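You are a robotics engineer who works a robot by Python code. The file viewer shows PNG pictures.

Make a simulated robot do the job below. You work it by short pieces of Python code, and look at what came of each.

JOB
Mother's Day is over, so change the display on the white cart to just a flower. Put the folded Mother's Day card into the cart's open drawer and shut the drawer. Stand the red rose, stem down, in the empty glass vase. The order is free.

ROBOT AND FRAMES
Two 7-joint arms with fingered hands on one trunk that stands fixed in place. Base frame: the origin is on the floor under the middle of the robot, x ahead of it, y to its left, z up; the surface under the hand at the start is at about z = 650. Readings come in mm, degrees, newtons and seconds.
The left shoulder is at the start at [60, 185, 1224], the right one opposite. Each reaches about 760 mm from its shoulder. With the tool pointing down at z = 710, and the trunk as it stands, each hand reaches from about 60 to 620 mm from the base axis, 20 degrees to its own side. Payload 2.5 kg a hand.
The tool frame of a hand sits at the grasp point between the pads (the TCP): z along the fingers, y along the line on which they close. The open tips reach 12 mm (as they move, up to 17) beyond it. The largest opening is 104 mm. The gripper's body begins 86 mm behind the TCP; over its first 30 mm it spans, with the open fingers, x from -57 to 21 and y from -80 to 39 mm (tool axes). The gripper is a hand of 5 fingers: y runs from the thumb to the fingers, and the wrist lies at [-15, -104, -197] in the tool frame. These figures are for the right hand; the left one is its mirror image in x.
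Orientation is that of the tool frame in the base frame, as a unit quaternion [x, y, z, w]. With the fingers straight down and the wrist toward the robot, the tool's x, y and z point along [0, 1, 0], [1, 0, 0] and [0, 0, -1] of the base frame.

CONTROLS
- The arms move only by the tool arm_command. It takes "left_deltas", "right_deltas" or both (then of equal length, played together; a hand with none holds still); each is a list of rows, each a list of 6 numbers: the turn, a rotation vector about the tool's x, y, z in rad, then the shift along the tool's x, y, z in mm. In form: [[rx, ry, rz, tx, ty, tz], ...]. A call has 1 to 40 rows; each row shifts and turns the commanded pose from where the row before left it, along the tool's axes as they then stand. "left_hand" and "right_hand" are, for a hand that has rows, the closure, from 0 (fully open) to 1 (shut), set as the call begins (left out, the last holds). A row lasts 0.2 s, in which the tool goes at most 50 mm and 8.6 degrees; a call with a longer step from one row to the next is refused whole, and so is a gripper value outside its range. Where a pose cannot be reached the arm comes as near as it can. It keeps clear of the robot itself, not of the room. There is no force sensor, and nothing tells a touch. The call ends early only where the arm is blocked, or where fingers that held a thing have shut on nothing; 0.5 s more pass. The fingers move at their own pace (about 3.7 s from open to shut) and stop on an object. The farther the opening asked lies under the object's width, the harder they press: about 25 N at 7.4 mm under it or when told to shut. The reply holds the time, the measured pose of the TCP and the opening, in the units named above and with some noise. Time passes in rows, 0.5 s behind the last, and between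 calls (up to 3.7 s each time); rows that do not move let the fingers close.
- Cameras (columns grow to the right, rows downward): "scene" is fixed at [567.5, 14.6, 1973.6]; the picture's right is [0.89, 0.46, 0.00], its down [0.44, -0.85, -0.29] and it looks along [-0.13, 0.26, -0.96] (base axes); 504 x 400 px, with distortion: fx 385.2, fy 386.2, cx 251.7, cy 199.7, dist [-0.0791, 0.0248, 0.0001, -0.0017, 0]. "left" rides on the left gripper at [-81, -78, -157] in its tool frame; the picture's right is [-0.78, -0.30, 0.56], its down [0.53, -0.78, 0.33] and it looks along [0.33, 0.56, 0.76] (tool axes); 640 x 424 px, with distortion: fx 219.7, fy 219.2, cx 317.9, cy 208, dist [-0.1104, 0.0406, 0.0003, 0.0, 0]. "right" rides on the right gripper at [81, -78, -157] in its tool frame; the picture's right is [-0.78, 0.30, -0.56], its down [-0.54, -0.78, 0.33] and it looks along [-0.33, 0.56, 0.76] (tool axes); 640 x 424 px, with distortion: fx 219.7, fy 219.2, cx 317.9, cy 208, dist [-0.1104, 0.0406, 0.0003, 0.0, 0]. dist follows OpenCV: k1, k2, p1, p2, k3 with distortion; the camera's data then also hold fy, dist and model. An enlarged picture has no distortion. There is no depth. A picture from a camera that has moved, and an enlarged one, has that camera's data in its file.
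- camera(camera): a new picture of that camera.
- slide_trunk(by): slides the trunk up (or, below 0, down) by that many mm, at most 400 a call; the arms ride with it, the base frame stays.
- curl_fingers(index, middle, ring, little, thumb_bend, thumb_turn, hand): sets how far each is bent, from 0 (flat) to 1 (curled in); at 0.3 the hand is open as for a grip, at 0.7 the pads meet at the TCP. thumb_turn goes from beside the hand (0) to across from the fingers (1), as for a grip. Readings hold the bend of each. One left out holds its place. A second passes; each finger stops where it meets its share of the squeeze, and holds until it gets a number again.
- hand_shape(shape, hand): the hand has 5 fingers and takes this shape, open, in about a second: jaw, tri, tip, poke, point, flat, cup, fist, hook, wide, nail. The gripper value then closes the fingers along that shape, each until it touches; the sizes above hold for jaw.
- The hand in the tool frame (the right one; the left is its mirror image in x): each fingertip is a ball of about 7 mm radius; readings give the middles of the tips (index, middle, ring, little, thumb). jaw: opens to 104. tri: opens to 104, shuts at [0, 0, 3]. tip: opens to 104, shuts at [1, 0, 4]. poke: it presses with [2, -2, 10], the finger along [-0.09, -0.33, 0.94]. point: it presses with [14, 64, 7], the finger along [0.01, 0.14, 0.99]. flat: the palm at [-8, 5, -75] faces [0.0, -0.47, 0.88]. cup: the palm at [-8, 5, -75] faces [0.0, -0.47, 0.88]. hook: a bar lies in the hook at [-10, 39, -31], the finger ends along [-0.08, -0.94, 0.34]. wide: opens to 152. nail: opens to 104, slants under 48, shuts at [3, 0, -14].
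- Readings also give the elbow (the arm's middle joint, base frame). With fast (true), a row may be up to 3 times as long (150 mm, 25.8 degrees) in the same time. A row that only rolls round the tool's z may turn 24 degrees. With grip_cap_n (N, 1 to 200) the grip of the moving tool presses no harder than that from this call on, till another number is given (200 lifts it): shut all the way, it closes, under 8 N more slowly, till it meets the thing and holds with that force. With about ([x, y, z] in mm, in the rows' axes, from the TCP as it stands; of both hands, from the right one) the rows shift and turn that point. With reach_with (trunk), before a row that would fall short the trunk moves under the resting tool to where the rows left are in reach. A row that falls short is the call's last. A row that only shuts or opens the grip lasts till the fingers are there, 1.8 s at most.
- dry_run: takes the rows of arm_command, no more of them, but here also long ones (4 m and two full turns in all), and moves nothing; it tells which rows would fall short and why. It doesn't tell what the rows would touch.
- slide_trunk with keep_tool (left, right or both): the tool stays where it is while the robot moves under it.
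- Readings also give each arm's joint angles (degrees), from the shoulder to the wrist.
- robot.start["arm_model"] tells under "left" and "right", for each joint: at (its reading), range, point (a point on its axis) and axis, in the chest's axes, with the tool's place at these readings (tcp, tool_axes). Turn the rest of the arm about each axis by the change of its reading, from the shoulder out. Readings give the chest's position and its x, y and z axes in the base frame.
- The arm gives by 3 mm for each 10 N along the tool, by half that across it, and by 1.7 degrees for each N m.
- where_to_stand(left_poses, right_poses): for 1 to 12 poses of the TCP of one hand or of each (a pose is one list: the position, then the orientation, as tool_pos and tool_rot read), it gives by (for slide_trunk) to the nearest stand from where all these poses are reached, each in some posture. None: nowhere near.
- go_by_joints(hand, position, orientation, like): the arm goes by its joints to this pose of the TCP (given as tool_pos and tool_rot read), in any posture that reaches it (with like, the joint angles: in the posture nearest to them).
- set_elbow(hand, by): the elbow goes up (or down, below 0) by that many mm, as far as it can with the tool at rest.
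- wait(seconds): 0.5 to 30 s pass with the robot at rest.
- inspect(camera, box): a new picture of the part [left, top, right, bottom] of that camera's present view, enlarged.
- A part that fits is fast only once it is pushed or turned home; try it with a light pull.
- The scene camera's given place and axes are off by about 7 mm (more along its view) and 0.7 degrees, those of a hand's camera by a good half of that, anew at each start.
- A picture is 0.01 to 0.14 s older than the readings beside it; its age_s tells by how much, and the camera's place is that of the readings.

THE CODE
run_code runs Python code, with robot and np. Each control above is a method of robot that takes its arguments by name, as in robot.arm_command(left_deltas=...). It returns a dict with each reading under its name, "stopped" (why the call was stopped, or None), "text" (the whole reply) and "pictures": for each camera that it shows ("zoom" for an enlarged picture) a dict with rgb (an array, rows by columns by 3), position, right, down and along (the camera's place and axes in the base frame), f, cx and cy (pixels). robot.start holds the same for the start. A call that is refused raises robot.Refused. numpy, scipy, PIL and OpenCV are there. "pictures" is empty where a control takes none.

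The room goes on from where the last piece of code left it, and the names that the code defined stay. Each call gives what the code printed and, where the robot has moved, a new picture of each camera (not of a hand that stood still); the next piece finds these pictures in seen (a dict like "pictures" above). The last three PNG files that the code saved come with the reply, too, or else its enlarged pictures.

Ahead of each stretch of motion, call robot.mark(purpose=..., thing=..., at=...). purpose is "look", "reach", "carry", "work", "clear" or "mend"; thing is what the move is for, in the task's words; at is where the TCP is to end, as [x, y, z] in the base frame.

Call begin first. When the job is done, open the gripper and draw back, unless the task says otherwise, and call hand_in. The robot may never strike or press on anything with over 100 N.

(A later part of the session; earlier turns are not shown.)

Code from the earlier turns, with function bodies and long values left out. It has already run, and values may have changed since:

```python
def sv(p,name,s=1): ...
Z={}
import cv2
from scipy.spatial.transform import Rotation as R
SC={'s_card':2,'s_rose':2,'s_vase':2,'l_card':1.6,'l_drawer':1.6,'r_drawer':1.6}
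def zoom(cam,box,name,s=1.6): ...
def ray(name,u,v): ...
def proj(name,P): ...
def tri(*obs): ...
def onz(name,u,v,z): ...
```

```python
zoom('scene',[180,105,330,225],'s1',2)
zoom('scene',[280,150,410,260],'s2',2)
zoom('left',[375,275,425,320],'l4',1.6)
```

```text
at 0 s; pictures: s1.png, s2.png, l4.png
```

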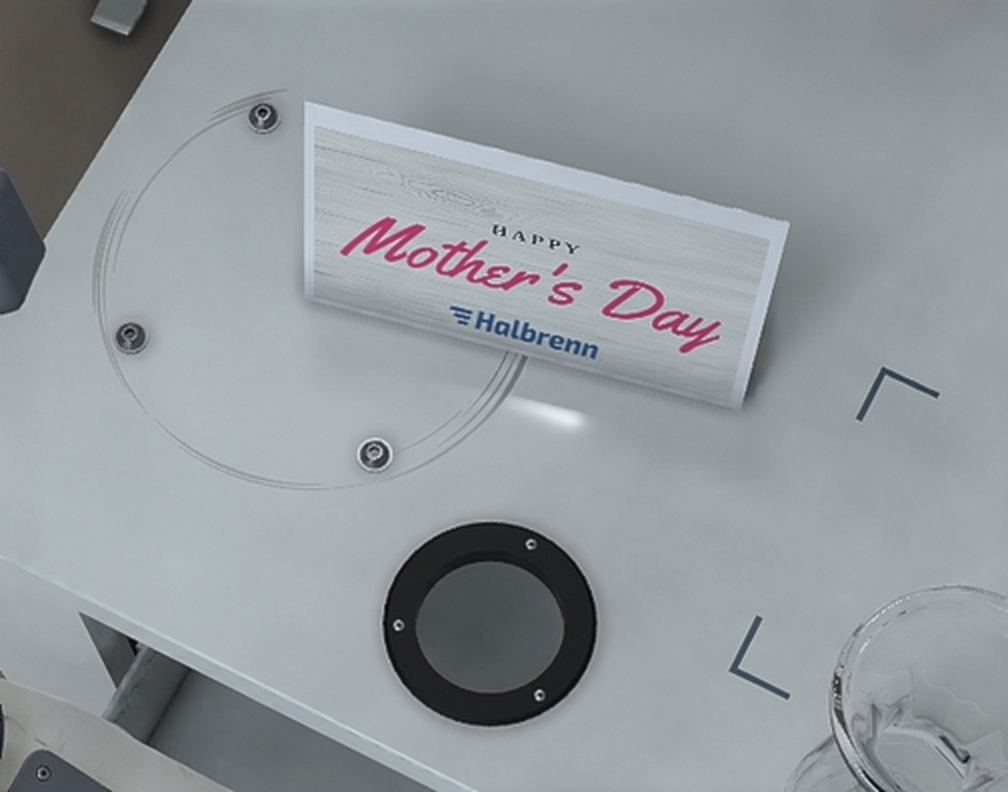

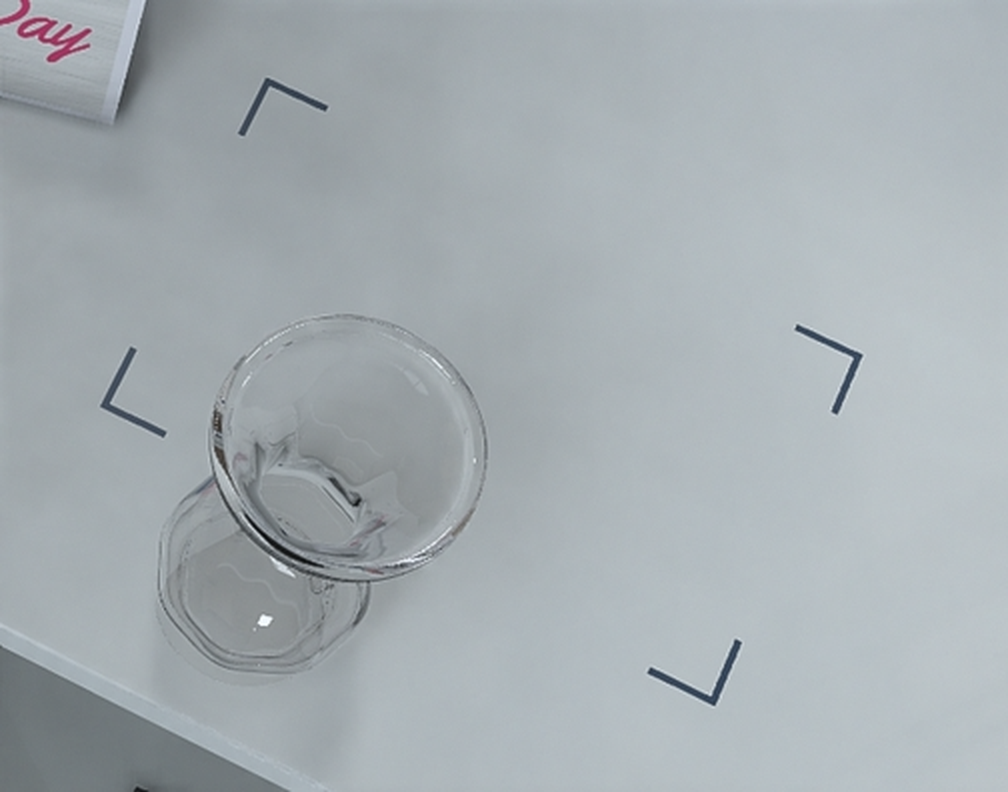

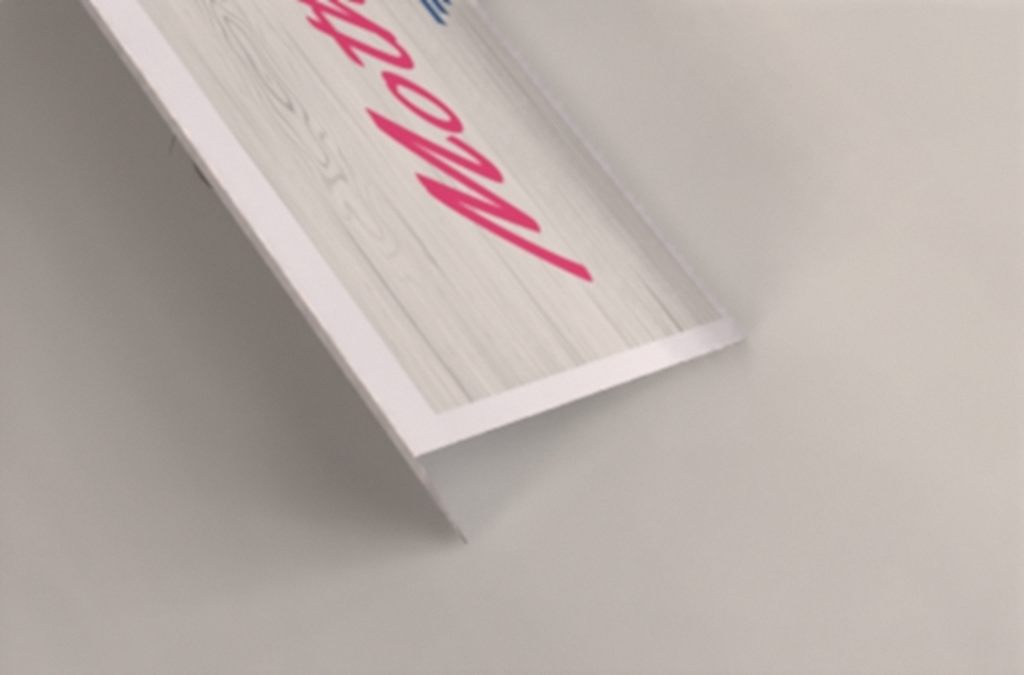

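```python
from scipy.optimize import least_squares
def camof(n): return {'s':'scene','l':'left','r':'right'}[n[0]]
CORR={c:np.zeros(6) for c in ['scene','left','right']}
def campose(name,corr=None):
    p=Z[name]; c=(corr or CORR)[camof(name)]
    M=np.stack([p['right'],p['down'],p['along']],1)
    U,_,Vt=np.linalg.svd(M); M=U@Vt
    return np.array(p['position'])+M@c[:3], M@R.from_rotvec(c[3:]).as_matrix()
def norm_xy(name,u,v):
    p=Z[name]; s=SC.get(name,1)
    u=(u+.5)/s-.5; v=(v+.5)/s-.5
    if 'dist' in p:
        K=np.array([[p['f'],0,p['cx']],[0,p['fy'],p['cy']],[0,0,1]])
        return cv2.undistortPointsIter(np.array([[[u,v]]],float),K,np.array(p['dist']),None,None,(3,100,1e-9))[0,0]
    return np.array([(u-p['cx'])/p['f'],(v-p['cy'])/p['f']])
def ray(name,u,v):
    o,M=campose(name); x,y=norm_xy(name,u,v); d=M@np.array([x,y,1]); return o,d/np.linalg.norm(d)
def proj(name,P):
    p=Z[name]; s=SC.get(name,1); o,M=campose(name)
    d=(np.array(P,float)-o)@M
    x=d[...,0]/d[...,2]; y=d[...,1]/d[...,2]
    fy=p.get('fy',p['f'])
    if 'dist' in p:
        k1,k2,p1,p2,k3=p['dist']; r2=x*x+y*y; q=1+k1*r2+k2*r2*r2+k3*r2**3
        x,y=x*q+2*p1*x*y+p2*(r2+2*x*x), y*q+p1*(r2+2*y*y)+2*p2*x*y
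    return np.stack([(x*p['f']+p['cx']+.5)*s-.5,(y*fy+p['cy']+.5)*s-.5],-1)
OBS={
'mA':[('s1',884,371),('r1',428,103),('l1',278,142)],
'mB':[('s1',733,669),('r1',823,301),('l2',549,714),('r2',136,615)],
'mC':[('s2',859,356),('r2',210,54),('l2',182,554)],
'g1':[('s1',531,544),('r1',600,472),('l1',575,168)],
'g2':[('s1',539,695),('r1',819,471),('l1',643,59)],
'g3':[('s1',398,625),('r1',688,611),('l1',721,169)],
'sc1':[('s1',374,452),('r1',378,654),('l1',650,314)],
'sc2':[('s1',262,113),('l1',551,672)],
'sc3':[('s1',129,335),('l1',812,578)],
'cTR':[('s_card',882,353),('r1',128,45),('l1',237,157)],
'cTL':[('s_card',107,160),('l4',415,457)],
'cBR':[('s_card',805,655),('r1',445,248),('l1',375,174)],
'cBL':[('s_card',107,476),('l4',746,339)],
'calA':[('s_dl',679,323),('r3',605,122),('l3',249,232)],
'calB':[('s_dl',605,466),('r3',762,192),('l3',387,158)],
'calC':[('r3',611,442),('l3',557,329)],
'calD':[('r3',422,378),('l3',392,402)],
'd00':[('r3',482,355),('l3',400,366)],
'd80':[('r3',616,163),('l3',289,237)],
'd84':[('r3',704,201),('l3',366,198)],
'd04':[('r3',584,390),('l3',488,326)],
'pen':[('s_dr',312,440),('r2',760,659),('l2',780,384)],
'frR':[('s_dr',509,703),('r2',1013,514),('l2',755,55)],
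'frL':[('s_dl',192,381),('r3',688,715),('l3',936,311)],
'boxR':[('s_dr',467,655),('r2',952,555),('l2',768,150)],
'boxL':[('s_dl',248,387),('r3',670,631),('l3',815,327)],
'topFR':[('s_dr',815,374),('r2',795,213),('l2',387,203)],
'flR':[('s_dr',432,630),('r2',901,598),('l2',780,234)],
}
PLANES=[['mA','mB','mC','cBR','cBL'],['g1','g2','g3'],['sc1','sc2','sc3'],['cTR','cTL'],['calA','calB','calC','calD','d00','d80','d84','d04'],['frR','frL'],['boxR','boxL']]
DISTS=[]
FIXED=[]  # (name,u,v,P,sigma_mm)
def BA(verbose=True):
    global CORR,PT
    names=list(OBS); cams=['scene','left','right']
    x0=np.concatenate([np.concatenate([CORR[c] for c in cams])]+[tri(*OBS[n])[0] for n in names])
    nx={(n,i):norm_xy(*o) for n in names for i,o in enumerate(OBS[n])}
    views=set(o[0] for n in names for o in OBS[n])|set(f[0] for f in FIXED)
    def res(x,det=False):
        corr={c:x[6*i:6*i+6] for i,c in enumerate(cams)}
        P={n:x[18+3*i:21+3*i] for i,n in enumerate(names)}
        cp={v:campose(v,corr) for v in views}
        r=[];D={}
        for n in names:
            D[n]=[]
            for i,ob in enumerate(OBS[n]):
                o,M=cp[ob[0]]; d=(P[n]-o)@M
                e=(d[:2]/d[2]-nx[n,i])*d[2]*d[2]/np.linalg.norm(d)
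                r+=list(e/0.7); D[n].append(np.linalg.norm(e))
        for v,u,w,Q,sg in FIXED:
            o,M=cp[v]; d=(Q-o)@M; e=(d[:2]/d[2]-norm_xy(v,u,w))*d[2]; r+=list(e/sg)
        for pl in PLANES:
            zs=np.array([P[n][2] for n in pl]); r+=list((zs-zs.mean())/0.5)
        for a,b,L in DISTS: r.append((np.linalg.norm(P[a]-P[b])-L)/0.3)
        for c in cams:
            k=1 if c=='scene' else .55
            r+=list(corr[c][:3]/(np.array([4,4,7])*k))+list(corr[c][3:]/np.radians(.42*k))
        return (P,D,corr) if det else np.array(r)
    s=least_squares(res,x0,x_scale=np.concatenate([[1,1,1,.001,.001,.001]*3,np.ones(3*len(names))]),loss='soft_l1',f_scale=2)
    PT,D,CORR=res(s.x,True)
    if verbose:
        for n in names: print(n,PT[n],np.array(D[n]))
    for c in cams: print(c,CORR[c][:3],np.round(np.degrees(CORR[c][3:]),2).tolist())
BA()
print(np.linalg.norm(PT['d00']-PT['d80']),np.linalg.norm(PT['d00']-PT['d04']),np.linalg.norm(PT['cTR']-PT['cTL']),np.linalg.norm(PT['cTR']-PT['cBR']))
```

```text
mA [530.  526.5 843.7] [0.2 0.4 0.4]
mB [529.8 359.1 843.8] [0.3 0.3 0.8 0.1]
mC [808.9 527.6 843.7] [0.3 0.2 0.4]
g1 [419.6 369.8 847.7] [0.1 0.1 0.1]
g2 [456.  306.3 847.7] [0.3 0.1 0.4]
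g3 [382.8 306.3 847.7] [0.1 0.2 0. ]
sc1 [333.  376.6 847.7] [0.1 0.2 0.1]
sc2 [200.9 509.3 847.8] [0.3 0.3]
sc3 [200.7 376.1 847.7] [0.2 0.2]
cTR [470.3 507.9 980.9] [0.4 0.6 0.3]
cTL [258.  464.  980.9] [0.2 0.2]
cBR [477.4 476.6 843.6] [0.7 0.2 0.6]
cBL [265.1 433.  843.6] [0.5 0.5]
calA [478.  197.1 649. ] [0.2 0.2 0.4]
calB [477.9  86.8 649.1] [0.4 0.1 0.6]
calC [318.5  87.1 649.1] [0.4 0.3]
calD [318.6 196.5 649.1] [0.2 0.2]
d00 [338.1 176.9 649.1] [0.1 0.1]
d80 [458.8 177.  649.1] [0.4 0.3]
d84 [458.5 116.9 649.1] [0.2 0.2]
d04 [338.3 116.8 649.1] [0.4 0.3]
pen [758.2  98.4 650.9] [0.6 0.4 0.2]
frR [897.    8.  808.2] [0.3 0.2 0.2]
frL [240.4   8.2 808.1] [0.4 0.3 0.2]
boxR [882.2  20.3 737.9] [0.9 0.3 1.6]
boxL [255.9  20.2 738.2] [0.9 0.4 0.6]
topFR [979.9 255.5 841.6] [0.2 0.5 0.3]
flR [878.9  23.9 646.6] [1.  0.9 0.7]
scene [0.3 2.  9.3] [0.16, 0.46, 0.32]
left [2.1 2.5 0.1] [-0.41, 0.06, -0.03]
right [ 1.8 -3.4 -3.9] [0.06, 0.25, 0.11]
120.67832502403722 60.13363439814074 216.85814322351473 141.0555649909764
at 0 s; pictures: none, as the robot has not moved
```

```python
DISTS=[('d00','d80',120),('d00','d04',60),('d04','d84',120),('d80','d84',60)]
BA()
zt=PT['mA'][2]
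print('opening corner',tri(('r3',82,571),('s1',79,612)))
print('card back L',onz('l4',466,543,zt))
print('stem end',onz('l_card',318,538,zt+2))
print('top corners',onz('l_card',256,616,zt),onz('l3',572,724,zt))
# vase rim circle
rim=[('s_vase',u,v) for u,v in [(575,153),(797,370),(600,577),(357,335),(420,210),(735,222),(745,518),(430,515)]]+[('r2',u,v) for u,v in [(350,145),(228,245),(550,290),(425,382),(300,345),(480,185)]]+[('l2',u,v) for u,v in [(445,262),(317,380),(507,320),(380,436)]]
def f(x):
    r=[]
    for ob in rim:
        P=onz(*ob,x[2]); r.append(np.linalg.norm(P[:2]-x[:2])-x[3])
    return r
s=least_squares(f,[600,330,1040,50]);print('rim',s.x,s.fun)
zoom('left',[295,295,365,385],'l_stem',1.6)
zoom('scene',[298,72,345,112],'s_bloom',2)
zoom('scene',[165,180,225,230],'s_open',2)
```

```text
mA [529.3 525.7 845.6] [0.2 0.4 0.4]
mB [529.2 358.7 845.7] [0.3 0.3 0.8 0.1]
mC [807.5 526.8 845.6] [0.3 0.2 0.4]
g1 [419.3 369.5 849.5] [0.1 0.1 0.1]
g2 [455.6 306.1 849.5] [0.3 0.1 0.4]
g3 [382.5 306.1 849.5] [0.1 0.2 0. ]
sc1 [332.9 376.2 849.6] [0.1 0.2 0.1]
sc2 [201.1 508.5 849.7] [0.3 0.3]
sc3 [200.9 375.7 849.6] [0.2 0.2]
cTR [469.9 507.2 982.4] [0.4 0.6 0.3]
cTL [258.  463.4 982.3] [0.2 0.2]
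cBR [476.9 475.9 845.5] [0.7 0.2 0.6]
cBL [265.2 432.4 845.5] [0.5 0.5]
calA [477.4 197.2 651.6] [0.2 0.2 0.4]
calB [477.3  87.2 651.7] [0.4 0.1 0.6]
calC [318.4  87.5 651.7] [0.4 0.3]
calD [318.5 196.6 651.6] [0.2 0.2]
d00 [338.1 177.1 651.6] [0.1 0.2]
d80 [458.2 177.1 651.7] [0.3 0.4]
d84 [458.  117.1 651.6] [0.2 0.3]
d04 [338.1 117.1 651.7] [0.4 0.2]
pen [756.9  98.7 653.5] [0.6 0.4 0.2]
frR [895.3   8.6 810.2] [0.3 0.2 0.2]
frL [240.6   8.8 810.1] [0.4 0.3 0.2]
boxR [880.5  20.9 740.2] [0.9 0.3 1.6]
boxL [256.   20.8 740.4] [0.9 0.4 0.6]
topFR [978.  255.5 843.5] [0.2 0.5 0.3]
flR [877.2  24.5 649.3] [1.  0.9 0.7]
scene [ 0.2  1.8 10.7] [0.17, 0.45, 0.32]
left [2.1 2.3 0.1] [-0.41, 0.07, -0.04]
right [ 1.7 -3.4 -4.1] [0.06, 0.25, 0.11]
opening corner (array([238.6, 251.5, 814.2]), array([0., 0.]))
card back L [251.  499.4 845.6]
stem end [172.5 730.3 847.6]
top corners [136.8 810.2 845.6] [136.7 253.6 845.6]
rim [ 615.4  310.  1083.2   46.6] [ 0.2  0.  -0.7 -0.4 -0.5  0.9  0.6 -0.8 -0.6 -0.1 -0.2  1.2  1.3 -0.5  0.7  0.2 -0.1 -1.3]
at 0 s; pictures: l_stem.png, s_bloom.png, s_open.png
```

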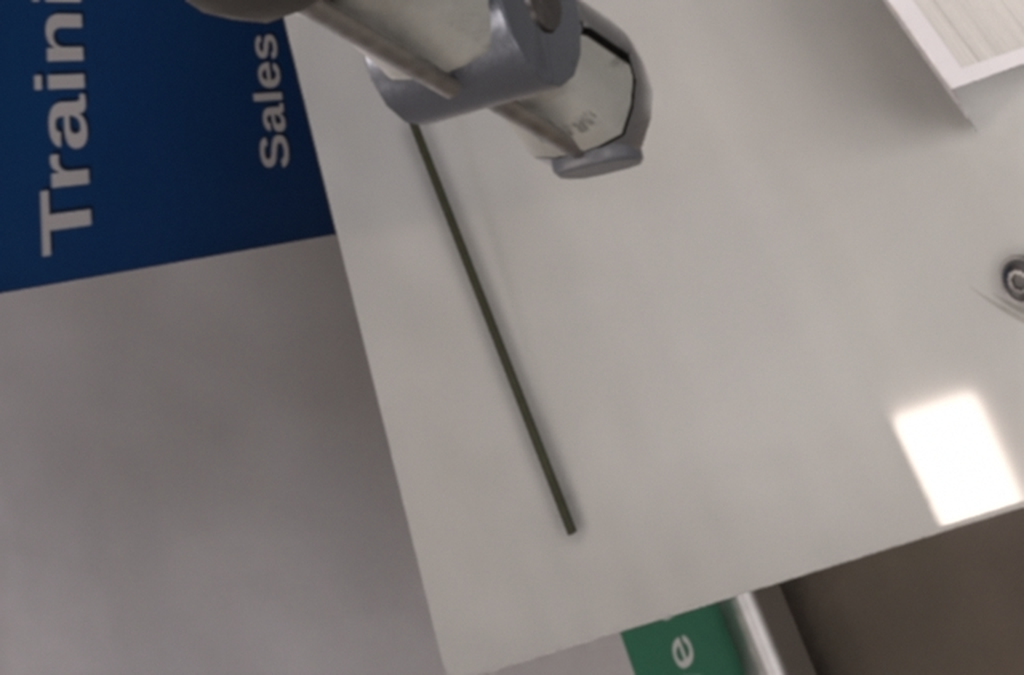

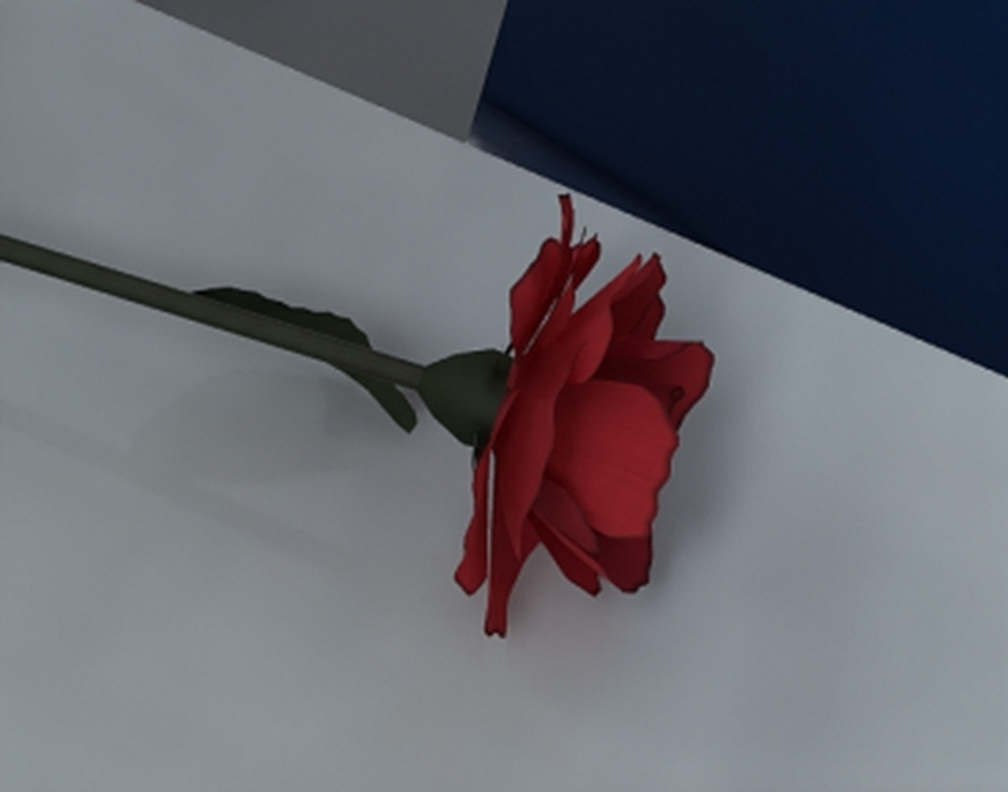

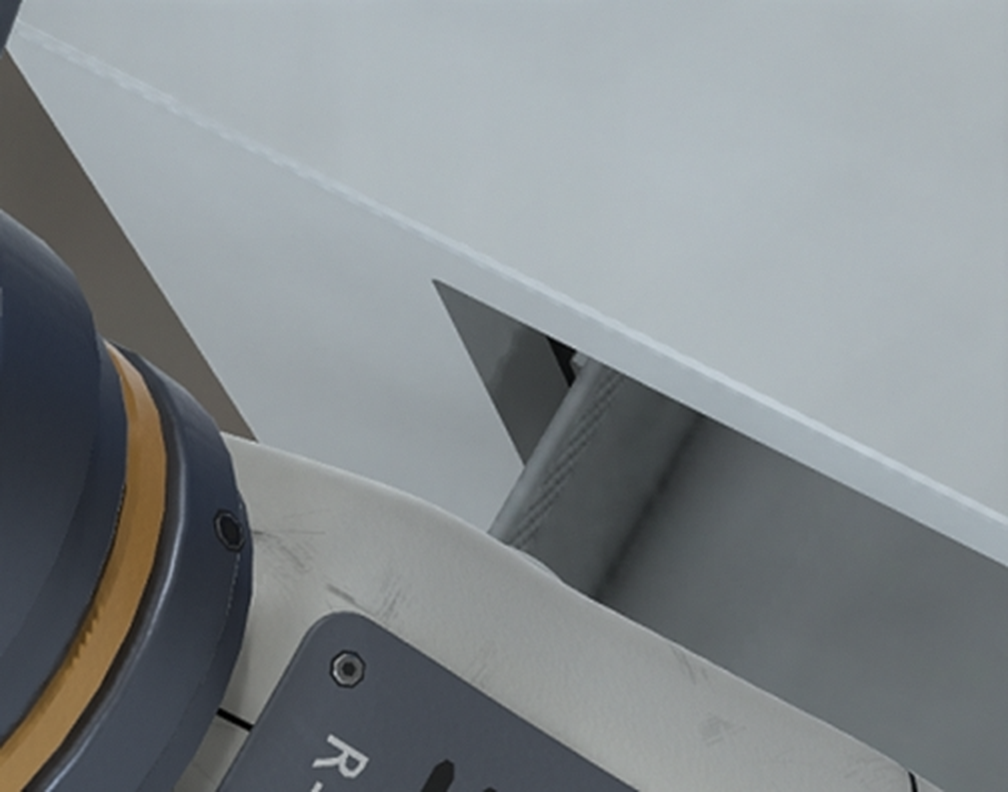

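```python
def plane(n,a,b):
    o,d1=ray(n,*a);_,d2=ray(n,*b);nn=np.cross(d1,d2);return o,nn/np.linalg.norm(nn)
def hit(pl,n,u,v):
    o,d=ray(n,u,v);return o+d*((pl[0]-o)@pl[1])/(d@pl[1])
pL=plane('l_stem',(415,127),(572,532)); pS=plane('s_rose',(246,267),(764,430))
print('angle',np.degrees(np.arccos(abs(pL[1]@pS[1]))))
print(hit(pS,'l_stem',572,532),hit(pS,'l_stem',415,127),hit(pL,'s_rose',246,267),hit(pL,'s_rose',764,430))
print('end on table',onz('l_stem',572,532,zt+2.5))
for z in [860,870,880,890]:
    print(z,onz('s_bloom',420,377,z),onz('s_bloom',680,450,z),onz('s_bloom',565,195,z),onz('s_bloom',495,635,z),onz('s_bloom',190,293,z))
# reflection
pR=plane('s_rose',(350,345),(730,505))
for uv in [(246,267),(500,346),(764,430)]:
    o,d=ray('s_rose',*uv)
    best=min(((abs((np.array([*onz('s_rose',*uv,z)[:2],2*zt-z])-pR[0])@pR[1]),z) for z in np.arange(840,900,.25)))
    print(uv,onz('s_rose',*uv,best[1]))
print('stem dia',np.linalg.norm(onz('s_bloom',100,265,870)-onz('s_bloom',94,289,870)))
# vase profile
C=np.array([615.4,310])
def sil(n,u,v):
    o,d=ray(n,u,v); t=((C-o[:2])@d[:2])/(d[:2]@d[:2]); P=o+t*d; return np.round([np.linalg.norm(P[:2]-C),P[2]],1)
for ob in [('r2',320,375),('r2',455,400),('r2',264,485),('r2',485,490),('l2',492,380),('l2',425,465),('l2',445,510),('l2',525,440),('l2',598,505)]: print(ob,sil(*ob))
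print('allen',onz('s_dr',222,149,653),onz('s_dr',355,198,653),'pen',onz('s_dr',415,280,655),onz('s_dr',310,448,655))
for z in [700,730,760]: print('handle',z,onz('s_h',215,215,z),onz('s_h',180,350,z),onz('s_h',720,630,z),onz('s_h',785,522,z))
print('key',onz('s_h',467,577,785),onz('s_h',545,400,785), tri(('s_h',490,520),('r3',1030,100)))
print('front edges',onz('s_h',0,100,810),onz('s_h',1008,645,810),onz('s_h',0,5,810),onz('s_h',1008,548,810))
```

```text
angle 2.063192101879996
[171.5 738.6 833.7] [342.2 755.2 840.8] [211.  742.4 835.4] [438.6 764.5 844.8]
end on table [172.6 729.6 848.1]
860 [440.2 755.4 860. ] [485.5 762.8 860. ] [447.6 799.8 860. ] [472.  715.6 860. ] [398.2 752.4 860. ]
870 [441.3 748.7 870. ] [486.2 756.  870. ] [448.7 792.7 870. ] [472.9 709.2 870. ] [399.8 745.7 870. ]
880 [442.5 742.  880. ] [486.9 749.2 880. ] [449.8 785.6 880. ] [473.7 702.9 880. ] [401.3 739.  880. ]
890 [443.6 735.3 890. ] [487.7 742.5 890. ] [450.9 778.5 890. ] [474.6 696.5 890. ] [402.8 732.3 890. ]
(246, 267) [217.9 728.3 857.2]
(500, 346) [329.5 736.6 866.2]
(764, 430) [442.1 744.3 875. ]
stem dia 4.861539752825122
('r2', 320, 375) [ 22.3 999.4]
('r2', 455, 400) [ 23.3 998.6]
('r2', 264, 485) [ 42.4 904.1]
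('r2', 485, 490) [ 41.8 928.4]
('l2', 492, 380) [  25.  1031.5]
('l2', 425, 465) [  24.4 1005.6]
('l2', 445, 510) [ 30.  962.9]
('l2', 525, 440) [ 24.1 974.5]
('l2', 598, 505) [ 40.5 884.6]
allen [617.4 249.3 653. ] [716.1 261.  653. ] pen [776.2 228.  655. ] [757.2  92.8 655. ]
handle 700 [490.4  -2.1 700. ] [497.7 -33.7 700. ] [643. -31. 700.] [646.   -2.1 700. ]
handle 730 [492.2  -1.7 730. ] [499.4 -32.5 730. ] [641.1 -29.9 730. ] [644.1  -1.7 730. ]
handle 760 [494.   -1.3 760. ] [501.  -31.4 760. ] [639.3 -28.8 760. ] [642.2  -1.3 760. ]
key [582.5 -43.7 785. ] [580.9  -2.3 785. ] (array([583.6, -29.3, 765.7]), array([2.8, 2.8]))
front edges [442.3  -0.7 810. ] [693.7  -1.1 810. ] [432.3  17.4 810. ] [685.   16.9 810. ]
at 0 s; pictures: none, as the robot has not moved
```

```python
from scipy.spatial.transform import Slerp, RotationSpline
from scipy.interpolate import CubicSpline, PchipInterpolator
S=dict(robot.start)
def upd(r):
    for k,v in r.items():
        if k not in('pictures',): S[k]=v
    return r
def pose(h): return np.array(S[h+'_tool_pos'],float),R.from_quat(S[h+'_tool_rot'])
def unit(v): v=np.array(v,float); return v/np.linalg.norm(v)
def Ryz(y,z):
    z=unit(z); y=unit(np.array(y,float)-z*(np.array(y,float)@z)); return R.from_matrix(np.stack([np.cross(y,z),y,z],1))
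def Rdown(az): a=np.radians(az); return Ryz([np.cos(a),np.sin(a),0],[0,0,-1])
def P7(p,r): return [float(x) for x in list(p)+list(r.as_quat())]
def path(wps,vmax=40,wmax=7,n=None,ease=True):
    ps=np.array([w[0] for w in wps],float); rs=R.concatenate([w[1] for w in wps])
    seg=[max(np.linalg.norm(ps[i+1]-ps[i])/vmax,np.degrees((rs[i].inv()*rs[i+1]).magnitude())/wmax,1e-3) for i in range(len(ps)-1)]
    t=np.concatenate([[0],np.cumsum(seg)])
    fp=PchipInterpolator(t,ps); rv=(rs[0].inv()*rs).as_rotvec(); fr0=PchipInterpolator(t,rv)
    fr=lambda x: rs[0]*R.from_rotvec(fr0(x))
    tt=np.linspace(0,t[-1],800); pp=fp(tt); rr=fr(tt)
    ds=np.maximum(np.linalg.norm(np.diff(pp,axis=0),axis=1)/vmax,np.degrees((rr[:-1].inv()*rr[1:]).magnitude())/wmax)+1e-9
    s=np.concatenate([[0],np.cumsum(ds)])
    if n is None: n=int(np.ceil(s[-1]+(2 if ease else 0)))
    w=np.ones(n)
    if ease:
        i=np.arange(n); w=np.minimum(1,np.minimum(i+1,n-i)/3)
    q=np.interp(np.concatenate([[0],np.cumsum(w)])/w.sum()*s[-1],s,tt)
    return fp(q),fr(q)
def rows(pp,rr):
    return [[float(x) for x in list((rr[i].inv()*rr[i+1]).as_rotvec())+list(rr[i].inv().apply(pp[i+1]-pp[i]))] for i in range(len(pp)-1)]
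def show(h=None):
    print('t',S['clock'],'stopped',S['stopped'],'chest',S['chest position'])
    for k in ([h] if h else ['left','right']):
        print(k,S[k+'_tool_pos'],S[k+'_tool_rot'],'w',S.get(k+'_width'),'q',S[k+'_joint angles'],'elbow',S[k+'_elbow'])
        print('   ',S[k+'_shape'],S[k+'_bend'],S[k+'_fingertips'])
cC=(PT['cTR']+PT['cTL'])/2; cD=unit(PT['cTR']-PT['cTL']); caz=np.degrees(np.arctan2(cD[1],cD[0])); print(cC,caz)
pick=(cC-[0,0,22],Rdown(90+caz))
for az in [90,75,60,50]:
    for off in [0,25]:
        a=np.radians(az-90); d=np.array([np.cos(a),np.sin(a),0])
        pl=(np.array([605,137,765])-off*d,Rdown(az))
        print(az,off,robot.where_to_stand(left_poses=[P7(*pick),P7(pl[0]+[0,0,250],pl[1]),P7(*pl)])['text'])
e0=np.array([172.6,727,848.]); e1=np.array([442,744,877.]); sd=unit(e1-e0)
def Rrose(tilt):
    x=-sd; z=unit(np.array([0,0,-1.])-x*(-x[2])); y=np.cross(z,x)
    return R.from_matrix(np.stack([x,y,z],1))*R.from_rotvec([-np.radians(tilt),0,0])
for t in [0,10,15,20,25]:
    print(t,Rrose(t).apply([0,0,100]),robot.where_to_stand(left_poses=[P7(e0+sd*215,Rrose(t))])['text'])
print('banner foot',onz('s_bloom',468,140,0),onz('s_bloom',480,100,80),onz('l_card',400,575,80),onz('l_card',433,672,80))
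```

```text
[364.  485.3 982.3] 11.677096406001777
90 0 by: None
90 25 by: None
75 0 by: None
75 25 by: None
60 0 by: None
60 25 by: None
50 0 by: None
50 25 by: None
0 [ 10.7   0.7 -99.4] by: None
10 [  9.4  18.  -97.9] by: None
15 [  8.7  26.5 -96. ] by: -200.0
20 [  7.9  34.8 -93.4] by: -200.0
25 [  7.   42.8 -90.1] by: -200.0
banner foot [ 320.  1415.3    0. ] [ 327.6 1372.4   80. ] [  37.6 1077.9   80. ] [ -85.4 1077.1   80. ]
at 0 s; pictures: scene
```

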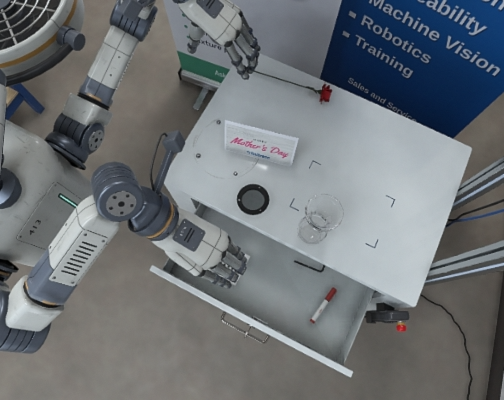

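```python
AM=robot.start['arm_model']
def rod(a,t):
    K=np.array([[0,-a[2],a[1]],[a[2],0,-a[0]],[-a[1],a[0],0]]); return np.eye(3)+np.sin(t)*K+(1-np.cos(t))*K@K
def fk(h,q,zc):
    m=AM[h]; M=np.eye(3); t=np.zeros(3); pts=[]
    for i in range(7):
        p=np.array(m['point'][i]); pts.append(M@p+t)
        Q=rod(unit(m['axis'][i]),np.radians(q[i]-m['at'][i])); t=t+M@(p-Q@p); M=M@Q
    c=np.array([0,0,zc]); return M@np.array(m['tcp'])+t+c, M@np.array(m['tool_axes']).T, np.array(pts)+c
def ik(h,p,r,zc,q0,wq=0.003):
    lo,hi=np.array(AM[h]['range']).T; Rm=r.as_matrix(); q0=np.clip(q0,lo+.1,hi-.1)
    def f(q):
        P,M,_=fk(h,q,zc); return np.concatenate([P-p,R.from_matrix(Rm.T@M).as_rotvec()*300,(q-q0)*wq])
    s=least_squares(f,q0,bounds=(lo,hi),max_nfev=60); return s.x,np.linalg.norm(s.fun[:6])
def allik(h,p,r,zc,n=12):
    lo,hi=np.array(AM[h]['range']).T; rng=np.random.default_rng(0); out=[]
    for i in range(n):
        q,e=ik(h,p,r,zc,lo+(hi-lo)*rng.uniform(.15,.85,7))
        if e<1: out.append(q)
    w=p+r.apply([15 if h=='left' else -15,-104,-197])
    print(' wrist',w,'dist',round(np.linalg.norm(w-[60,185 if h=='left' else -185,zc])))
    for q in sorted(out,key=lambda q:q[2]): print('   ',q,'elbow',fk(h,q,zc)[2][3])
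print('pick');allik('left',*pick,1100)
for az,off in [(60,0),(50,25)]:
    a=np.radians(az-90); d=np.array([np.cos(a),np.sin(a),0]); p=np.array([605,137,765])-off*d
    print(az,off);allik('left',p,Rdown(az),1100);allik('left',p+[0,0,230],Rdown(az),1100)
```

```text
pick
 wrist [ 370.3  380.5 1157.3] dist 371
    [ 111.2   80.4 -102.   100.1   60.5 -115.   111.2] elbow [ 121.6  447.9 1119.3]
    [ 111.2   80.4 -102.   100.1   60.5 -115.   111.2] elbow [ 121.6  447.9 1119.3]
    [-20.9 147.  -15.3 100.1 -72.7  62.5 -63.4] elbow [ 157.7  336.5 1302. ]
    [-17.6 133.1  -5.  100.1 -85.5  76.8 -60.5] elbow [ 134.4  383.4 1268.5]
    [-17.5 131.9  -4.1 100.1  93.5 -78.  119.6] elbow [ 132.8  386.9 1264.9]
    [-17.5 131.8  -3.9 100.1 -86.7  78.2 -60.4] elbow [ 132.7  387.3 1264.5]
    [-19.4 115.8  11.8 100.1  80.  -94.7 118.7] elbow [ 118.7  426.3 1207.6]
    [ 72.2  -9.   57.6 100.1 -87.2 -85.8  16.8] elbow [ 319.7  159.6 1027.9]
    [ 80.8 -13.4  67.6 100.1 -95.1 -76.   17. ] elbow [ 324.7  140.7 1064.7]
    [  89.   -15.9   77.   100.1   77.4   67.4 -161.5] elbow [ 325.   129.8 1100. ]
    [ 107.3  -16.7   97.6  100.1 -121.4  -50.5   26.4] elbow [ 313.1  126.2 1175.9]
    [143.2   3.7 140.  100.1 -24.   36.3 -93.2] elbow [ 233.1  215.2 1305.9]
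60 0
 wrist [540.   54.4 962. ] dist 516
    [  85.1   -0.7 -127.6   36.3 -100.4   71.2  -72.6] elbow [ 327.7  165.8 1064.9]
    [  74.5    3.1  -91.7   36.3 -134.6   81.5  -78.1] elbow [ 320.7  179.6 1027.2]
    [ 67.7   2.  -69.7  36.3  24.4 -85.6  95.9] elbow [ 312.8  175.6 1003.7]
    [ 66.4   1.4 -65.2  36.3  20.1 -86.2  94.6] elbow [311.  173.6 999.3]
    [ 60.   -3.4 -40.1  36.3  -4.6 -87.3  86.3] elbow [300.3 155.9 978.8]
    [ 56.8  -8.7 -21.1  36.3 -23.4 -85.8  80.1] elbow [292.6 136.8 970.2]
    [ 55.8 -12.3  -9.8  36.3 -34.6 -83.9  76.7] elbow [288.7 124.1 968.5]
    [  55.7  -18.     7.9   36.3  128.3   79.9 -107.6] elbow [284.1 104.2 971.4]
 wrist [ 540.    54.4 1192. ] dist 506
    [ 111.3    4.1 -118.2   44.4   86.6  -91.1   94.6] elbow [ 315.4  187.  1189.6]
    [ 107.2    5.8 -106.7   44.4 -104.5   95.7  -86.2] elbow [ 320.1  193.3 1174.6]
    [ 105.4    6.3 -101.7   44.4 -109.3   97.6  -86.7] elbow [ 321.9  195.1 1167.7]
    [ 101.3    6.7  -91.1   44.4 -119.7  101.4  -88.5] elbow [ 325.3  196.9 1152.7]
    [  89.     3.3  -57.6   44.4   25.4 -110.4   81.5] elbow [ 330.6  183.7 1106.1]
    [  88.6    3.1  -56.4   44.4   24.  -110.6   81. ] elbow [ 330.6  182.7 1104.5]
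    [  80.2   -7.   -23.2   44.4  -14.6 -111.7   66.4] elbow [ 326.2  144.1 1072.8]
    [  78.4  -17.9    4.3   44.4  -45.7 -105.9   56. ] elbow [ 316.1  103.4 1067.7]
    [  78.9  -21.3   13.2   44.4  125.   103.2 -126.4] elbow [ 312.1   91.  1070.6]
50 25
 wrist [507.5  83.  962. ] dist 479
    [  94.1    8.2 -136.    60.  -102.    62.5  -66.7] elbow [ 329.5  209.7 1104.7]
    [  84.1   14.9 -112.8   60.    58.9  -73.9  108.4] elbow [ 323.4  236.6 1065. ]
    [  73.6   17.1  -91.4   60.  -138.    82.2  -78.6] elbow [ 313.1  245.1 1025. ]
    [ 59.9  14.1 -63.5  60.   19.  -89.3  89.3] elbow [294.8 233.5 974.3]
    [ 55.   11.1 -52.3  60.    9.  -90.7  83.6] elbow [286.4 221.4 956.2]
    [ 53.3   9.7 -48.2  60.    5.3 -91.   81.4] elbow [283.3 215.9 950.2]
    [ 45.   -2.3 -21.3  60.  -20.8 -88.9  66.4] elbow [263.6 166.7 922.5]
    [ 43.  -10.1  -7.3  60.  -34.5 -85.   59. ] elbow [255.4 135.3 919.4]
 wrist [ 507.5   83.  1192. ] dist 468
    [ 116.7   15.6 -118.6   65.3  -95.    85.7  -85.2] elbow [ 300.7  240.9 1210.5]
    [ 116.    16.  -117.2   65.3   83.8  -86.4   94.7] elbow [ 301.6  242.4 1207.8]
    [ 107.7   18.8 -101.1   65.3 -109.6   95.   -87.2] elbow [ 310.7  253.3 1175.8]
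    [ 107.1   18.9 -100.    65.3 -110.6   95.6  -87.4] elbow [ 311.3  253.7 1173.5]
    [  88.4   16.5  -64.9   65.3   37.9 -110.6   81.2] elbow [ 324.1  244.3 1100.8]
    [  86.5   15.6  -61.3   65.3   34.2 -111.8   79.5] elbow [ 324.8  240.7 1093.6]
    [  69.1  -10.2   -7.5   65.3  -31.6 -112.5   44.6] elbow [ 314.8  134.5 1024. ]
    [  68.9  -17.2    3.7   65.3  -44.8 -108.    38.5] elbow [ 308.1  106.3 1025.6]
    [  69.4  -21.4   10.6   65.3  -52.3 -104.8   35.5] elbow [ 303.5   89.9 1029.7]
at 0 s; pictures: none, as the robot has not moved
```

```python
def Rcard(az,tilt=15): return Rdown(az)*R.from_rotvec([0,-np.radians(tilt),0])
Rp=Rcard(90+caz); print(Rp.as_matrix()*100)
Pp=cC-[0,0,18]
L0=pose('left'); R0=pose('right')
wl=[L0,(Pp+[0,0,80],Rp),(Pp,Rp),(Pp+[0,0,45],Rp),(np.array([410,200,1010.]),Rcard(80)),(np.array([600,135,1000.]),Rcard(70))]
def dry(h,wps):
    rr=rows(np.array([w[0] for w in wps]),R.concatenate([w[1] for w in wps]))
    r=robot.dry_run(**{h+'_deltas':rr}); print(r['text']); return r
r=dry('left',wl); print(r.keys())
def Rpush(roll=30,yaw=0,pitch=0):
    a=np.radians(roll); return R.from_euler('z',-yaw,degrees=True)*R.from_euler('x',-pitch,degrees=True)*Ryz([np.cos(a),0,-np.sin(a)],[0,1,0])
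wr=[R0,(np.array([420,-80,920.]),Rpush())]
r=dry('right',wr)
def sim(h,wps,zc,q=None,step=3):
    q=np.array(S[h+'_joint angles']) if q is None else q
    pp,rr=path(wps)
    for i in range(len(pp)):
        q,e=ik(h,pp[i],rr[i],zc,q,0.02)
        if i%step==0 or i==len(pp)-1: pts=fk(h,q,zc)[2]; print(pp[i],q,round(e,1),'el',pts[3],'wr',pts[5])
    return q
ql=sim('left',wl,1223); print(); qr=sim('right',wr,1223)
```

```text
[[-94.6 -20.2  25.3]
 [-19.5  97.9   5.2]
 [-25.9  -0.  -96.6]]
left hand would fall short: row 5 (row 5: joint 1, 2 at its end (1 is at the shoulder); short by 160.0 mm and 8.0 degrees; another posture of the arm reaches the last pose; with reach_with the robot looks for a place from which the rows are in reach)
left fingertips at the last pose, as now bent (base frame): [[626.0, 187.0, 999.0], [612.0, 193.0, 993.0], [595.0, 200.0, 993.0], [576.0, 204.0, 1007.0], [581.0, 79.0, 998.0]]
dict_keys(['stopped', 'text', 'left hand would fall short', 'left fingertips at the last pose, as now bent (base frame)', 'pictures'])
every row is in reach
right fingertips at the last pose, as now bent (base frame): [[473.0, -77.0, 896.0], [465.0, -76.0, 881.0], [457.0, -80.0, 866.0], [448.0, -99.0, 854.0], [369.0, -78.0, 949.0]]
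[ 298.3  399.7 1352.8] [  -0.7  107.6   62.    83.8  102.4 -113.7   10.1] 0.0 el [  70.6  437.1 1321.2] wr [ 193.5  414.6 1550. ]
[ 307.2  411.4 1346. ] [   0.4  105.9   60.5   88.1   95.1 -113.    21.7] 0.0 el [  69.3  439.8 1314. ] wr [ 195.2  405.2 1539.6]
[ 320.7  428.9 1327. ] [   0.3  103.3   57.8   95.3   84.3 -113.5   40.4] 0.0 el [  70.2  443.9 1301.5] wr [ 207.8  389.3 1516.1]
[ 334.1  446.4 1294.3] [  -0.5  100.5   52.3  102.4   74.5 -115.    60.8] 0.0 el [  72.8  447.6 1287.5] wr [ 232.4  375.1 1480.5]
[ 347.5  463.9 1240.5] [   3.9   98.2   36.   108.5   67.3 -115.    84.2] 0.0 el [  72.8  450.6 1273.9] wr [ 267.7  366.8 1425.6]
[ 360.3  480.5 1141.7] [  -3.8   91.8   25.6  113.1   57.8 -113.1  110. ] 0.0 el [  79.1  454.6 1238.7] wr [ 308.2  367.6 1327.8]
[ 364.   485.3 1022.2] [ -13.3   84.8   13.7  114.6   46.9 -102.   125. ] 0.0 el [  74.4  454.3 1199.3] wr [ 320.9  369.7 1208.9]
[ 365.4  468.4 1009.6] [  -1.7   82.7    0.6  117.    44.6 -103.4  126.8] 0.0 el [  79.   452.8 1188.1] wr [ 320.   353.7 1196.3]
[ 378.   349.3 1009.9] [  60.5   73.6  -63.9  129.1   48.  -115.   141.9] 0.0 el [ 145.7  438.9 1184.6] wr [ 316.6  242.3 1196.6]
[ 398.5  231.3 1010. ] [  90.6   51.3  -97.   128.4   60.2 -115.   160.7] 0.0 el [ 244.2  383.4 1222.3] wr [ 320.8  135.5 1196.7]
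[ 482.6  156.1 1006.7] [  90.9   32.8  -97.3  106.    57.4 -107.7  149.5] 0.0 el [ 297.7  314.5 1224.1] wr [ 391.3   73.1 1193.3]
[ 586.7  135.7 1000.7] [ 90.2  19.3 -98.1  73.2  54.6 -93.6 130.6] 0.0 el [ 321.4  255.4 1221.1] wr [ 489.9   59.3 1187.4]
[ 600.  135. 1000.] [ 90.   17.2 -98.2  68.1  54.5 -91.5 127.8] 0.0 el [ 323.7  246.  1219.9] wr [ 502.6   59.2 1186.7]

[ 449.3   87.4 1310.1] [ 129.4   -3.4  -80.6   60.6  -92.5   99.3 -116. ] 0.0 el [ 265.1 -149.4 1396. ] wr [ 344.8   72.6 1507.4]
[ 445.1   63.5 1254.4] [119.9  12.8 -79.1  85.1 -92.6  91.6 -98.2] 0.0 el [ 290.1 -225.8 1359.6] wr [ 350.2   11.3 1450.1]
[ 438.8   27.6 1170.8] [103.7  34.5 -78.9 110.1 -99.   75.  -81.9] 0.0 el [ 286.1 -321.6 1282.1] wr [ 353.5  -78.5 1348.3]
[ 432.6   -8.3 1087.2] [  83.7   54.1  -81.3  122.2 -109.3   50.4  -75.8] 0.0 el [ 233.5 -392.2 1207. ] wr [ 349.9 -159.9 1229.4]
[ 426.3  -44.1 1003.6] [  64.3   65.1  -88.2  117.5 -108.    16.6  -83.4] 0.0 el [ 179.1 -421.4 1166.5] wr [ 339.3 -227.5 1097.7]
[420.7 -76.  929.3] [  12.1   53.8  -42.5   99.5  -51.8   22.7 -153.5] 0.0 el [ 110.1 -394.9 1059.6] wr [ 324.2 -272.7  974.8]
[420. -80. 920.] [   8.8   51.   -38.8   96.4  -48.8   25.6 -157.9] 0.0 el [ 102.8 -387.1 1048. ] wr [ 322.  -277.3  959.3]
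at 0 s; pictures: scene
```

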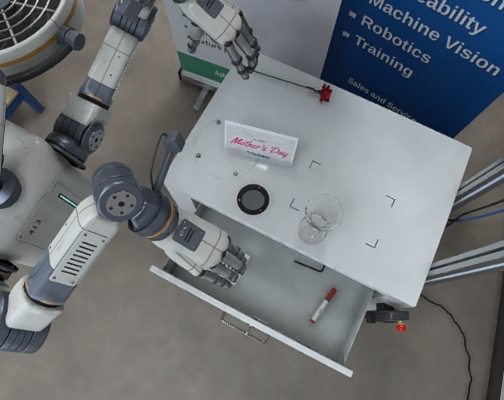

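```python
def dry(h,wps,pr=True):
    rr=rows(np.array([w[0] for w in wps]),R.concatenate([w[1] for w in wps]))
    r=robot.dry_run(**{h+'_deltas':rr}); t=r['text'].split('\n')[0]
    if pr: print(t)
    return t
for tilt in [15,25,35]:
    Rp=Rcard(90+caz,tilt)
    for nm,mid in [('direct',[]),('late turn',[(np.array([330,450,1130.]),Rcard(40,tilt*.5))]),('near',[(np.array([290,420,1120.]),Rcard(70,tilt*.7))])]:
        wl=[L0]+mid+[(Pp+[0,0,80],Rp),(Pp,Rp),(Pp+[0,0,35],Rp),(np.array([450,200,1000.]),Rcard(75,tilt)),(np.array([600,135,980.]),Rcard(70,tilt))]
        print(tilt,nm,dry('left',wl,False)[:150])
```

```text
15 direct left hand would fall short: row 5 (row 5: joint 1, 2 at its end (1 is at the shoulder); short by 145.0 mm and 5.0 degrees; another posture of the arm 
15 late turn every row is in reach
15 near every row is in reach
25 direct every row is in reach
25 late turn every row is in reach
25 near left hand would fall short: row 1 (row 1: joint 6 at its end (1 is at the shoulder); short by 162.0 mm and 50.0 degrees; another posture of the arm re
35 direct every row is in reach
35 late turn every row is in reach
35 near left hand would fall short: row 1 (row 1: joint 6 at its end (1 is at the shoulder); short by 169.0 mm and 53.0 degrees; another posture of the arm re
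at 0 s; pictures: scene
```

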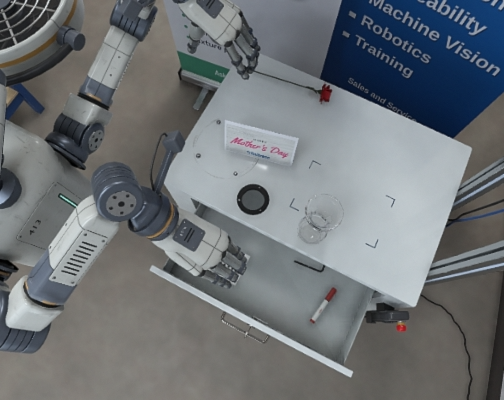

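```python
tilt=20
Rp=Rcard(90+caz,tilt)
wl=[L0,(np.array([335,452,1150.]),Rcard(45,tilt*.5)),(Pp+[0,0,65],Rp)]
wr=[R0,(np.array([410,-75,915.]),Rpush(30,0,10))]
pl_,rl_=path(wl); n=len(pl_)-1; pr_,rr_=path(wr); print(n,len(pr_)-1); n=max(n,len(pr_)-1)
pl_,rl_=path(wl,n=n); pr_,rr_=path(wr,n=n)
rest=[(Pp,Rp),(Pp+[0,0,35],Rp),(np.array([450,200,1000.]),Rcard(80,tilt)),(np.array([600,135,980.]),Rcard(78,tilt)),(np.array([600,135,915.]),Rcard(78,tilt))]
dry('left',[(pl_[i],rl_[i]) for i in range(n+1)]+rest)
dry('right',[(pr_[i],rr_[i]) for i in range(n+1)]+[(np.array([410,270,915.]),Rpush(30,0,10))])
ql=sim('left',wl+rest,1223); print(); qr=sim('right',wr+[(np.array([410,270,915.]),Rpush(30,0,10))],1223)
```

```text
17 15
every row is in reach
every row is in reach
[ 298.3  399.7 1352.8] [  -0.7  107.6   62.    83.8  102.4 -113.7   10.1] 0.0 el [  70.6  437.1 1321.2] wr [ 193.5  414.6 1550. ]
[ 310.7  418.1 1280.6] [  -0.4   92.9   59.9   99.4   90.6 -112.8   23.5] 0.0 el [  70.3  453.7 1253.8] wr [ 202.   419.7 1476.2]
[ 327.4  441.9 1188. ] [  -5.3   75.3   57.9  114.    71.3 -111.4   38.9] 0.0 el [  65.8  450.5 1170.3] wr [ 216.3  418.6 1380.9]
[ 340.7  458.9 1128.4] [ -10.6   67.5   52.3  120.6   55.2 -108.7   57.2] 0.0 el [  55.7  440.5 1133.6] wr [ 236.   404.8 1318.6]
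[ 351.5  471.4 1099.9] [ -11.9   68.    42.8  122.4   44.1 -109.5   80.4] 0.0 el [  56.2  440.4 1133.5] wr [ 260.8  385.3 1285.4]
[ 361.3  482.4 1067. ] [  -8.6   71.9   26.6  120.1   37.7 -111.3  107.3] 0.0 el [  66.5  444.4 1145.9] wr [ 294.3  369.6 1248.2]
[364.  485.3 973.3] [ -12.3   65.6   13.4  116.5   26.3 -101.9  118.9] 0.0 el [  56.1  432.7 1113.9] wr [ 305.2  366.5 1153.5]
[382.6 393.5 999.8] [  11.5   64.9   -9.9  127.4   27.9 -115.   123.9] 0.0 el [ 102.8  427.9 1111.4] wr [ 308.6  283.4 1180.1]
[ 413.6  277.9 1000. ] [  69.6   60.8  -77.4  128.4   43.4 -115.   149.4] 0.0 el [ 201.   411.1 1175.2] wr [ 323.2  180.9 1180.2]
[477.1 181.  999.1] [  80.5   38.1  -88.   111.    47.  -113.1  151.9] 0.0 el [ 281.8  335.8 1186.4] wr [ 377.6   93.4 1179.4]
[588.1 138.5 986.9] [ 82.2  18.7 -89.5  72.9  44.1 -98.8 137.6] 0.0 el [ 319.8  252.4 1187.6] wr [ 486.7   53.1 1167.1]
[600. 135. 915.] [ 75.2  13.5 -92.7  61.3  40.  -89.1 138.8] 0.0 el [ 318.   228.7 1153.7] wr [ 498.4   49.8 1095.3]

[ 449.3   87.4 1310.1] [ 129.4   -3.4  -80.6   60.6  -92.5   99.3 -116. ] 0.0 el [ 265.1 -149.4 1396. ] wr [ 344.8   72.6 1507.4]
[ 443.    42.  1246.3] [119.   17.5 -79.3  90.3 -92.7  91.6 -97.1] 0.0 el [ 288.6 -247.4 1353.9] wr [ 347.8   -9.3 1442.1]
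[ 433.3  -11.7 1149.4] [101.2  43.5 -79.7 116.6 -99.7  73.1 -82.7] 0.0 el [ 264.7 -356.5 1267.1] wr [ 346.6 -116.3 1327.2]
[ 423.7  -49.4 1052.5] [  79.7   63.5  -84.7  125.2 -110.7   43.9  -78.5] 0.0 el [ 196.3 -417.8 1200. ] wr [ 337.8 -198.8 1195.2]
[414.  -71.4 955.7] [  61.9   67.7  -96.2  114.7 -109.6    7.1  -84.2] 0.0 el [ 165.6 -427.2 1164.1] wr [ 321.1 -251.3 1050.8]
[410.   -6.3 915. ] [  30.    52.   -68.4  107.7 -131.6   10.3  -71.7] 0.0 el [ 156.7 -386.4 1070.2] wr [ 312.1 -193.8  987.9]
[410.  112.1 915. ] [  22.2   26.4  -58.7  102.9 -153.4   27.9  -64.7] 0.0 el [ 163.9 -289.8  996. ] wr [312.1 -75.4 987.9]
[410.  230.5 915. ] [  16.3   -2.4  -50.7   86.5 -164.    34.5  -76.6] 0.0 el [ 147.5 -158.3  968.3] wr [312.1  43.  987.9]
[410. 270. 915.] [   5.6  -23.   -32.1   78.  -164.    36.9 -107.2] 2.0 el [100.8 -69.8 981.5] wr [313.3  81.3 986.5]
at 0 s; pictures: scene
```

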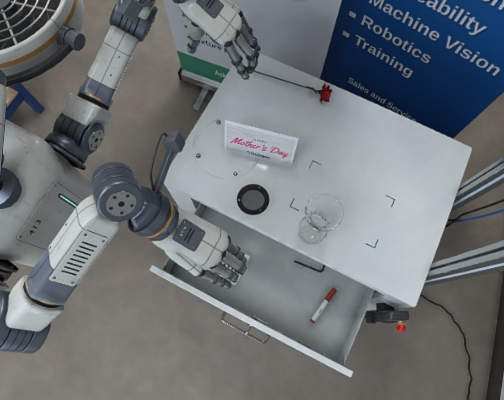

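```python
robot.mark(purpose='reach',thing="folded Mother's Day card",at=[float(x) for x in Pp])
upd(robot.hand_shape(shape='tri',hand='left')); show('left')
upd(robot.arm_command(left_deltas=rows(pl_,rl_),right_deltas=rows(pr_,rr_),left_hand=0.5)); show()
print(S['text'])
print(pose('left')[0]-wl[-1][0],np.degrees((pose('left')[1].inv()*Rp).as_rotvec()))
```

```text
t 0.9 stopped None chest [-0.5, -0.4, 1222.8]
left [298.2, 399.7, 1352.8] [0.707, 0.707, 0.001, 0.0] w 102.1 q [-0.8, 107.5, 61.9, 83.9, 102.4, -113.5, 10.2] elbow [69.8, 435.2, 1321.0]
    tri [0.31, 0.3, 0.92, 0.92, 0.3, 0.97] [[-8.1, 57.3, 2.6], [9.1, 59.4, 3.8], [25.1, -8.1, -49.5], [35.9, -9.0, -55.2], [-0.1, -58.4, 2.3]]
t 4.8 stopped None chest [-0.3, -0.3, 1222.8]
left [364.3, 485.6, 1028.4] [-0.102, 0.979, 0.02, 0.173] w 51.8 q [-9.4, 71.7, 18.4, 118.5, 34.2, -108.2, 117.7] elbow [68.8, 443.3, 1143.8]
    tri [0.5, 0.5, 0.95, 0.96, 0.51, 1.0] [[-8.0, 33.3, 3.4], [9.4, 33.1, 4.6], [24.9, -7.3, -55.2], [35.9, -8.0, -61.0], [0.2, -34.2, 3.8]]
right [410.7, -75.6, 916.0] [0.663, 0.385, 0.319, -0.557] w 104.0 q [63.9, 62.8, -111.1, 105.3, -119.2, -11.9, -70.5] elbow [184.5, -418.4, 1155.4]
    jaw [0.3, 0.3, 0.3, 0.3, 0.3, 0.97] [[5.5, 58.1, 3.7], [-11.0, 59.0, 3.8], [-28.5, 59.2, 0.0], [-43.5, 57.5, -19.0], [-0.1, -59.2, 2.1]]
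clock: 4.8
left_tool_pos: [364.3, 485.6, 1028.4]
left_tool_rot: [-0.102, 0.979, 0.02, 0.173]
left_width: 51.8
left_shape: tri
left_bend: [0.5, 0.5, 0.95, 0.96, 0.51, 1.0]
left_fingertips: [[-8.0, 33.3, 3.4], [9.4, 33.1, 4.6], [24.9, -7.3, -55.2], [35.9, -8.0, -61.0], [0.2, -34.2, 3.8]]
left_joint angles: [-9.4, 71.7, 18.4, 118.5, 34.2, -108.2, 117.7]
left_elbow: [68.8, 443.3, 1143.8]
right_tool_pos: [410.7, -75.6, 916.0]
right_tool_rot: [0.663, 0.385, 0.319, -0.557]
right_width: 104.0
right_shape: jaw
right_bend: [0.3, 0.3, 0.3, 0.3, 0.3, 0.97]
right_fingertips: [[5.5, 58.1, 3.7], [-11.0, 59.0, 3.8], [-28.5, 59.2, 0.0], [-43.5, 57.5, -19.0], [-0.1, -59.2, 2.1]]
right_joint angles: [63.9, 62.8, -111.1, 105.3, -119.2, -11.9, -70.5]
right_elbow: [184.5, -418.4, 1155.4]
left joints allow a turn about the tool's z of: [270.0, -60.0]
right joints allow a turn about the tool's z of: [20.0, -110.0]
trunk travel left (down, up): [-619.0, 321.0]
chest position: [-0.3, -0.3, 1222.8]
chest axes: [[1.0, 0.0, -0.0002], [0.0, 1.0, -0.0001], [0.0002, 0.0001, 1.0]]
[ 0.3  0.3 -0.9] [0.3 0.1 0.2]
at 5 s; pictures: scene, right, left
```

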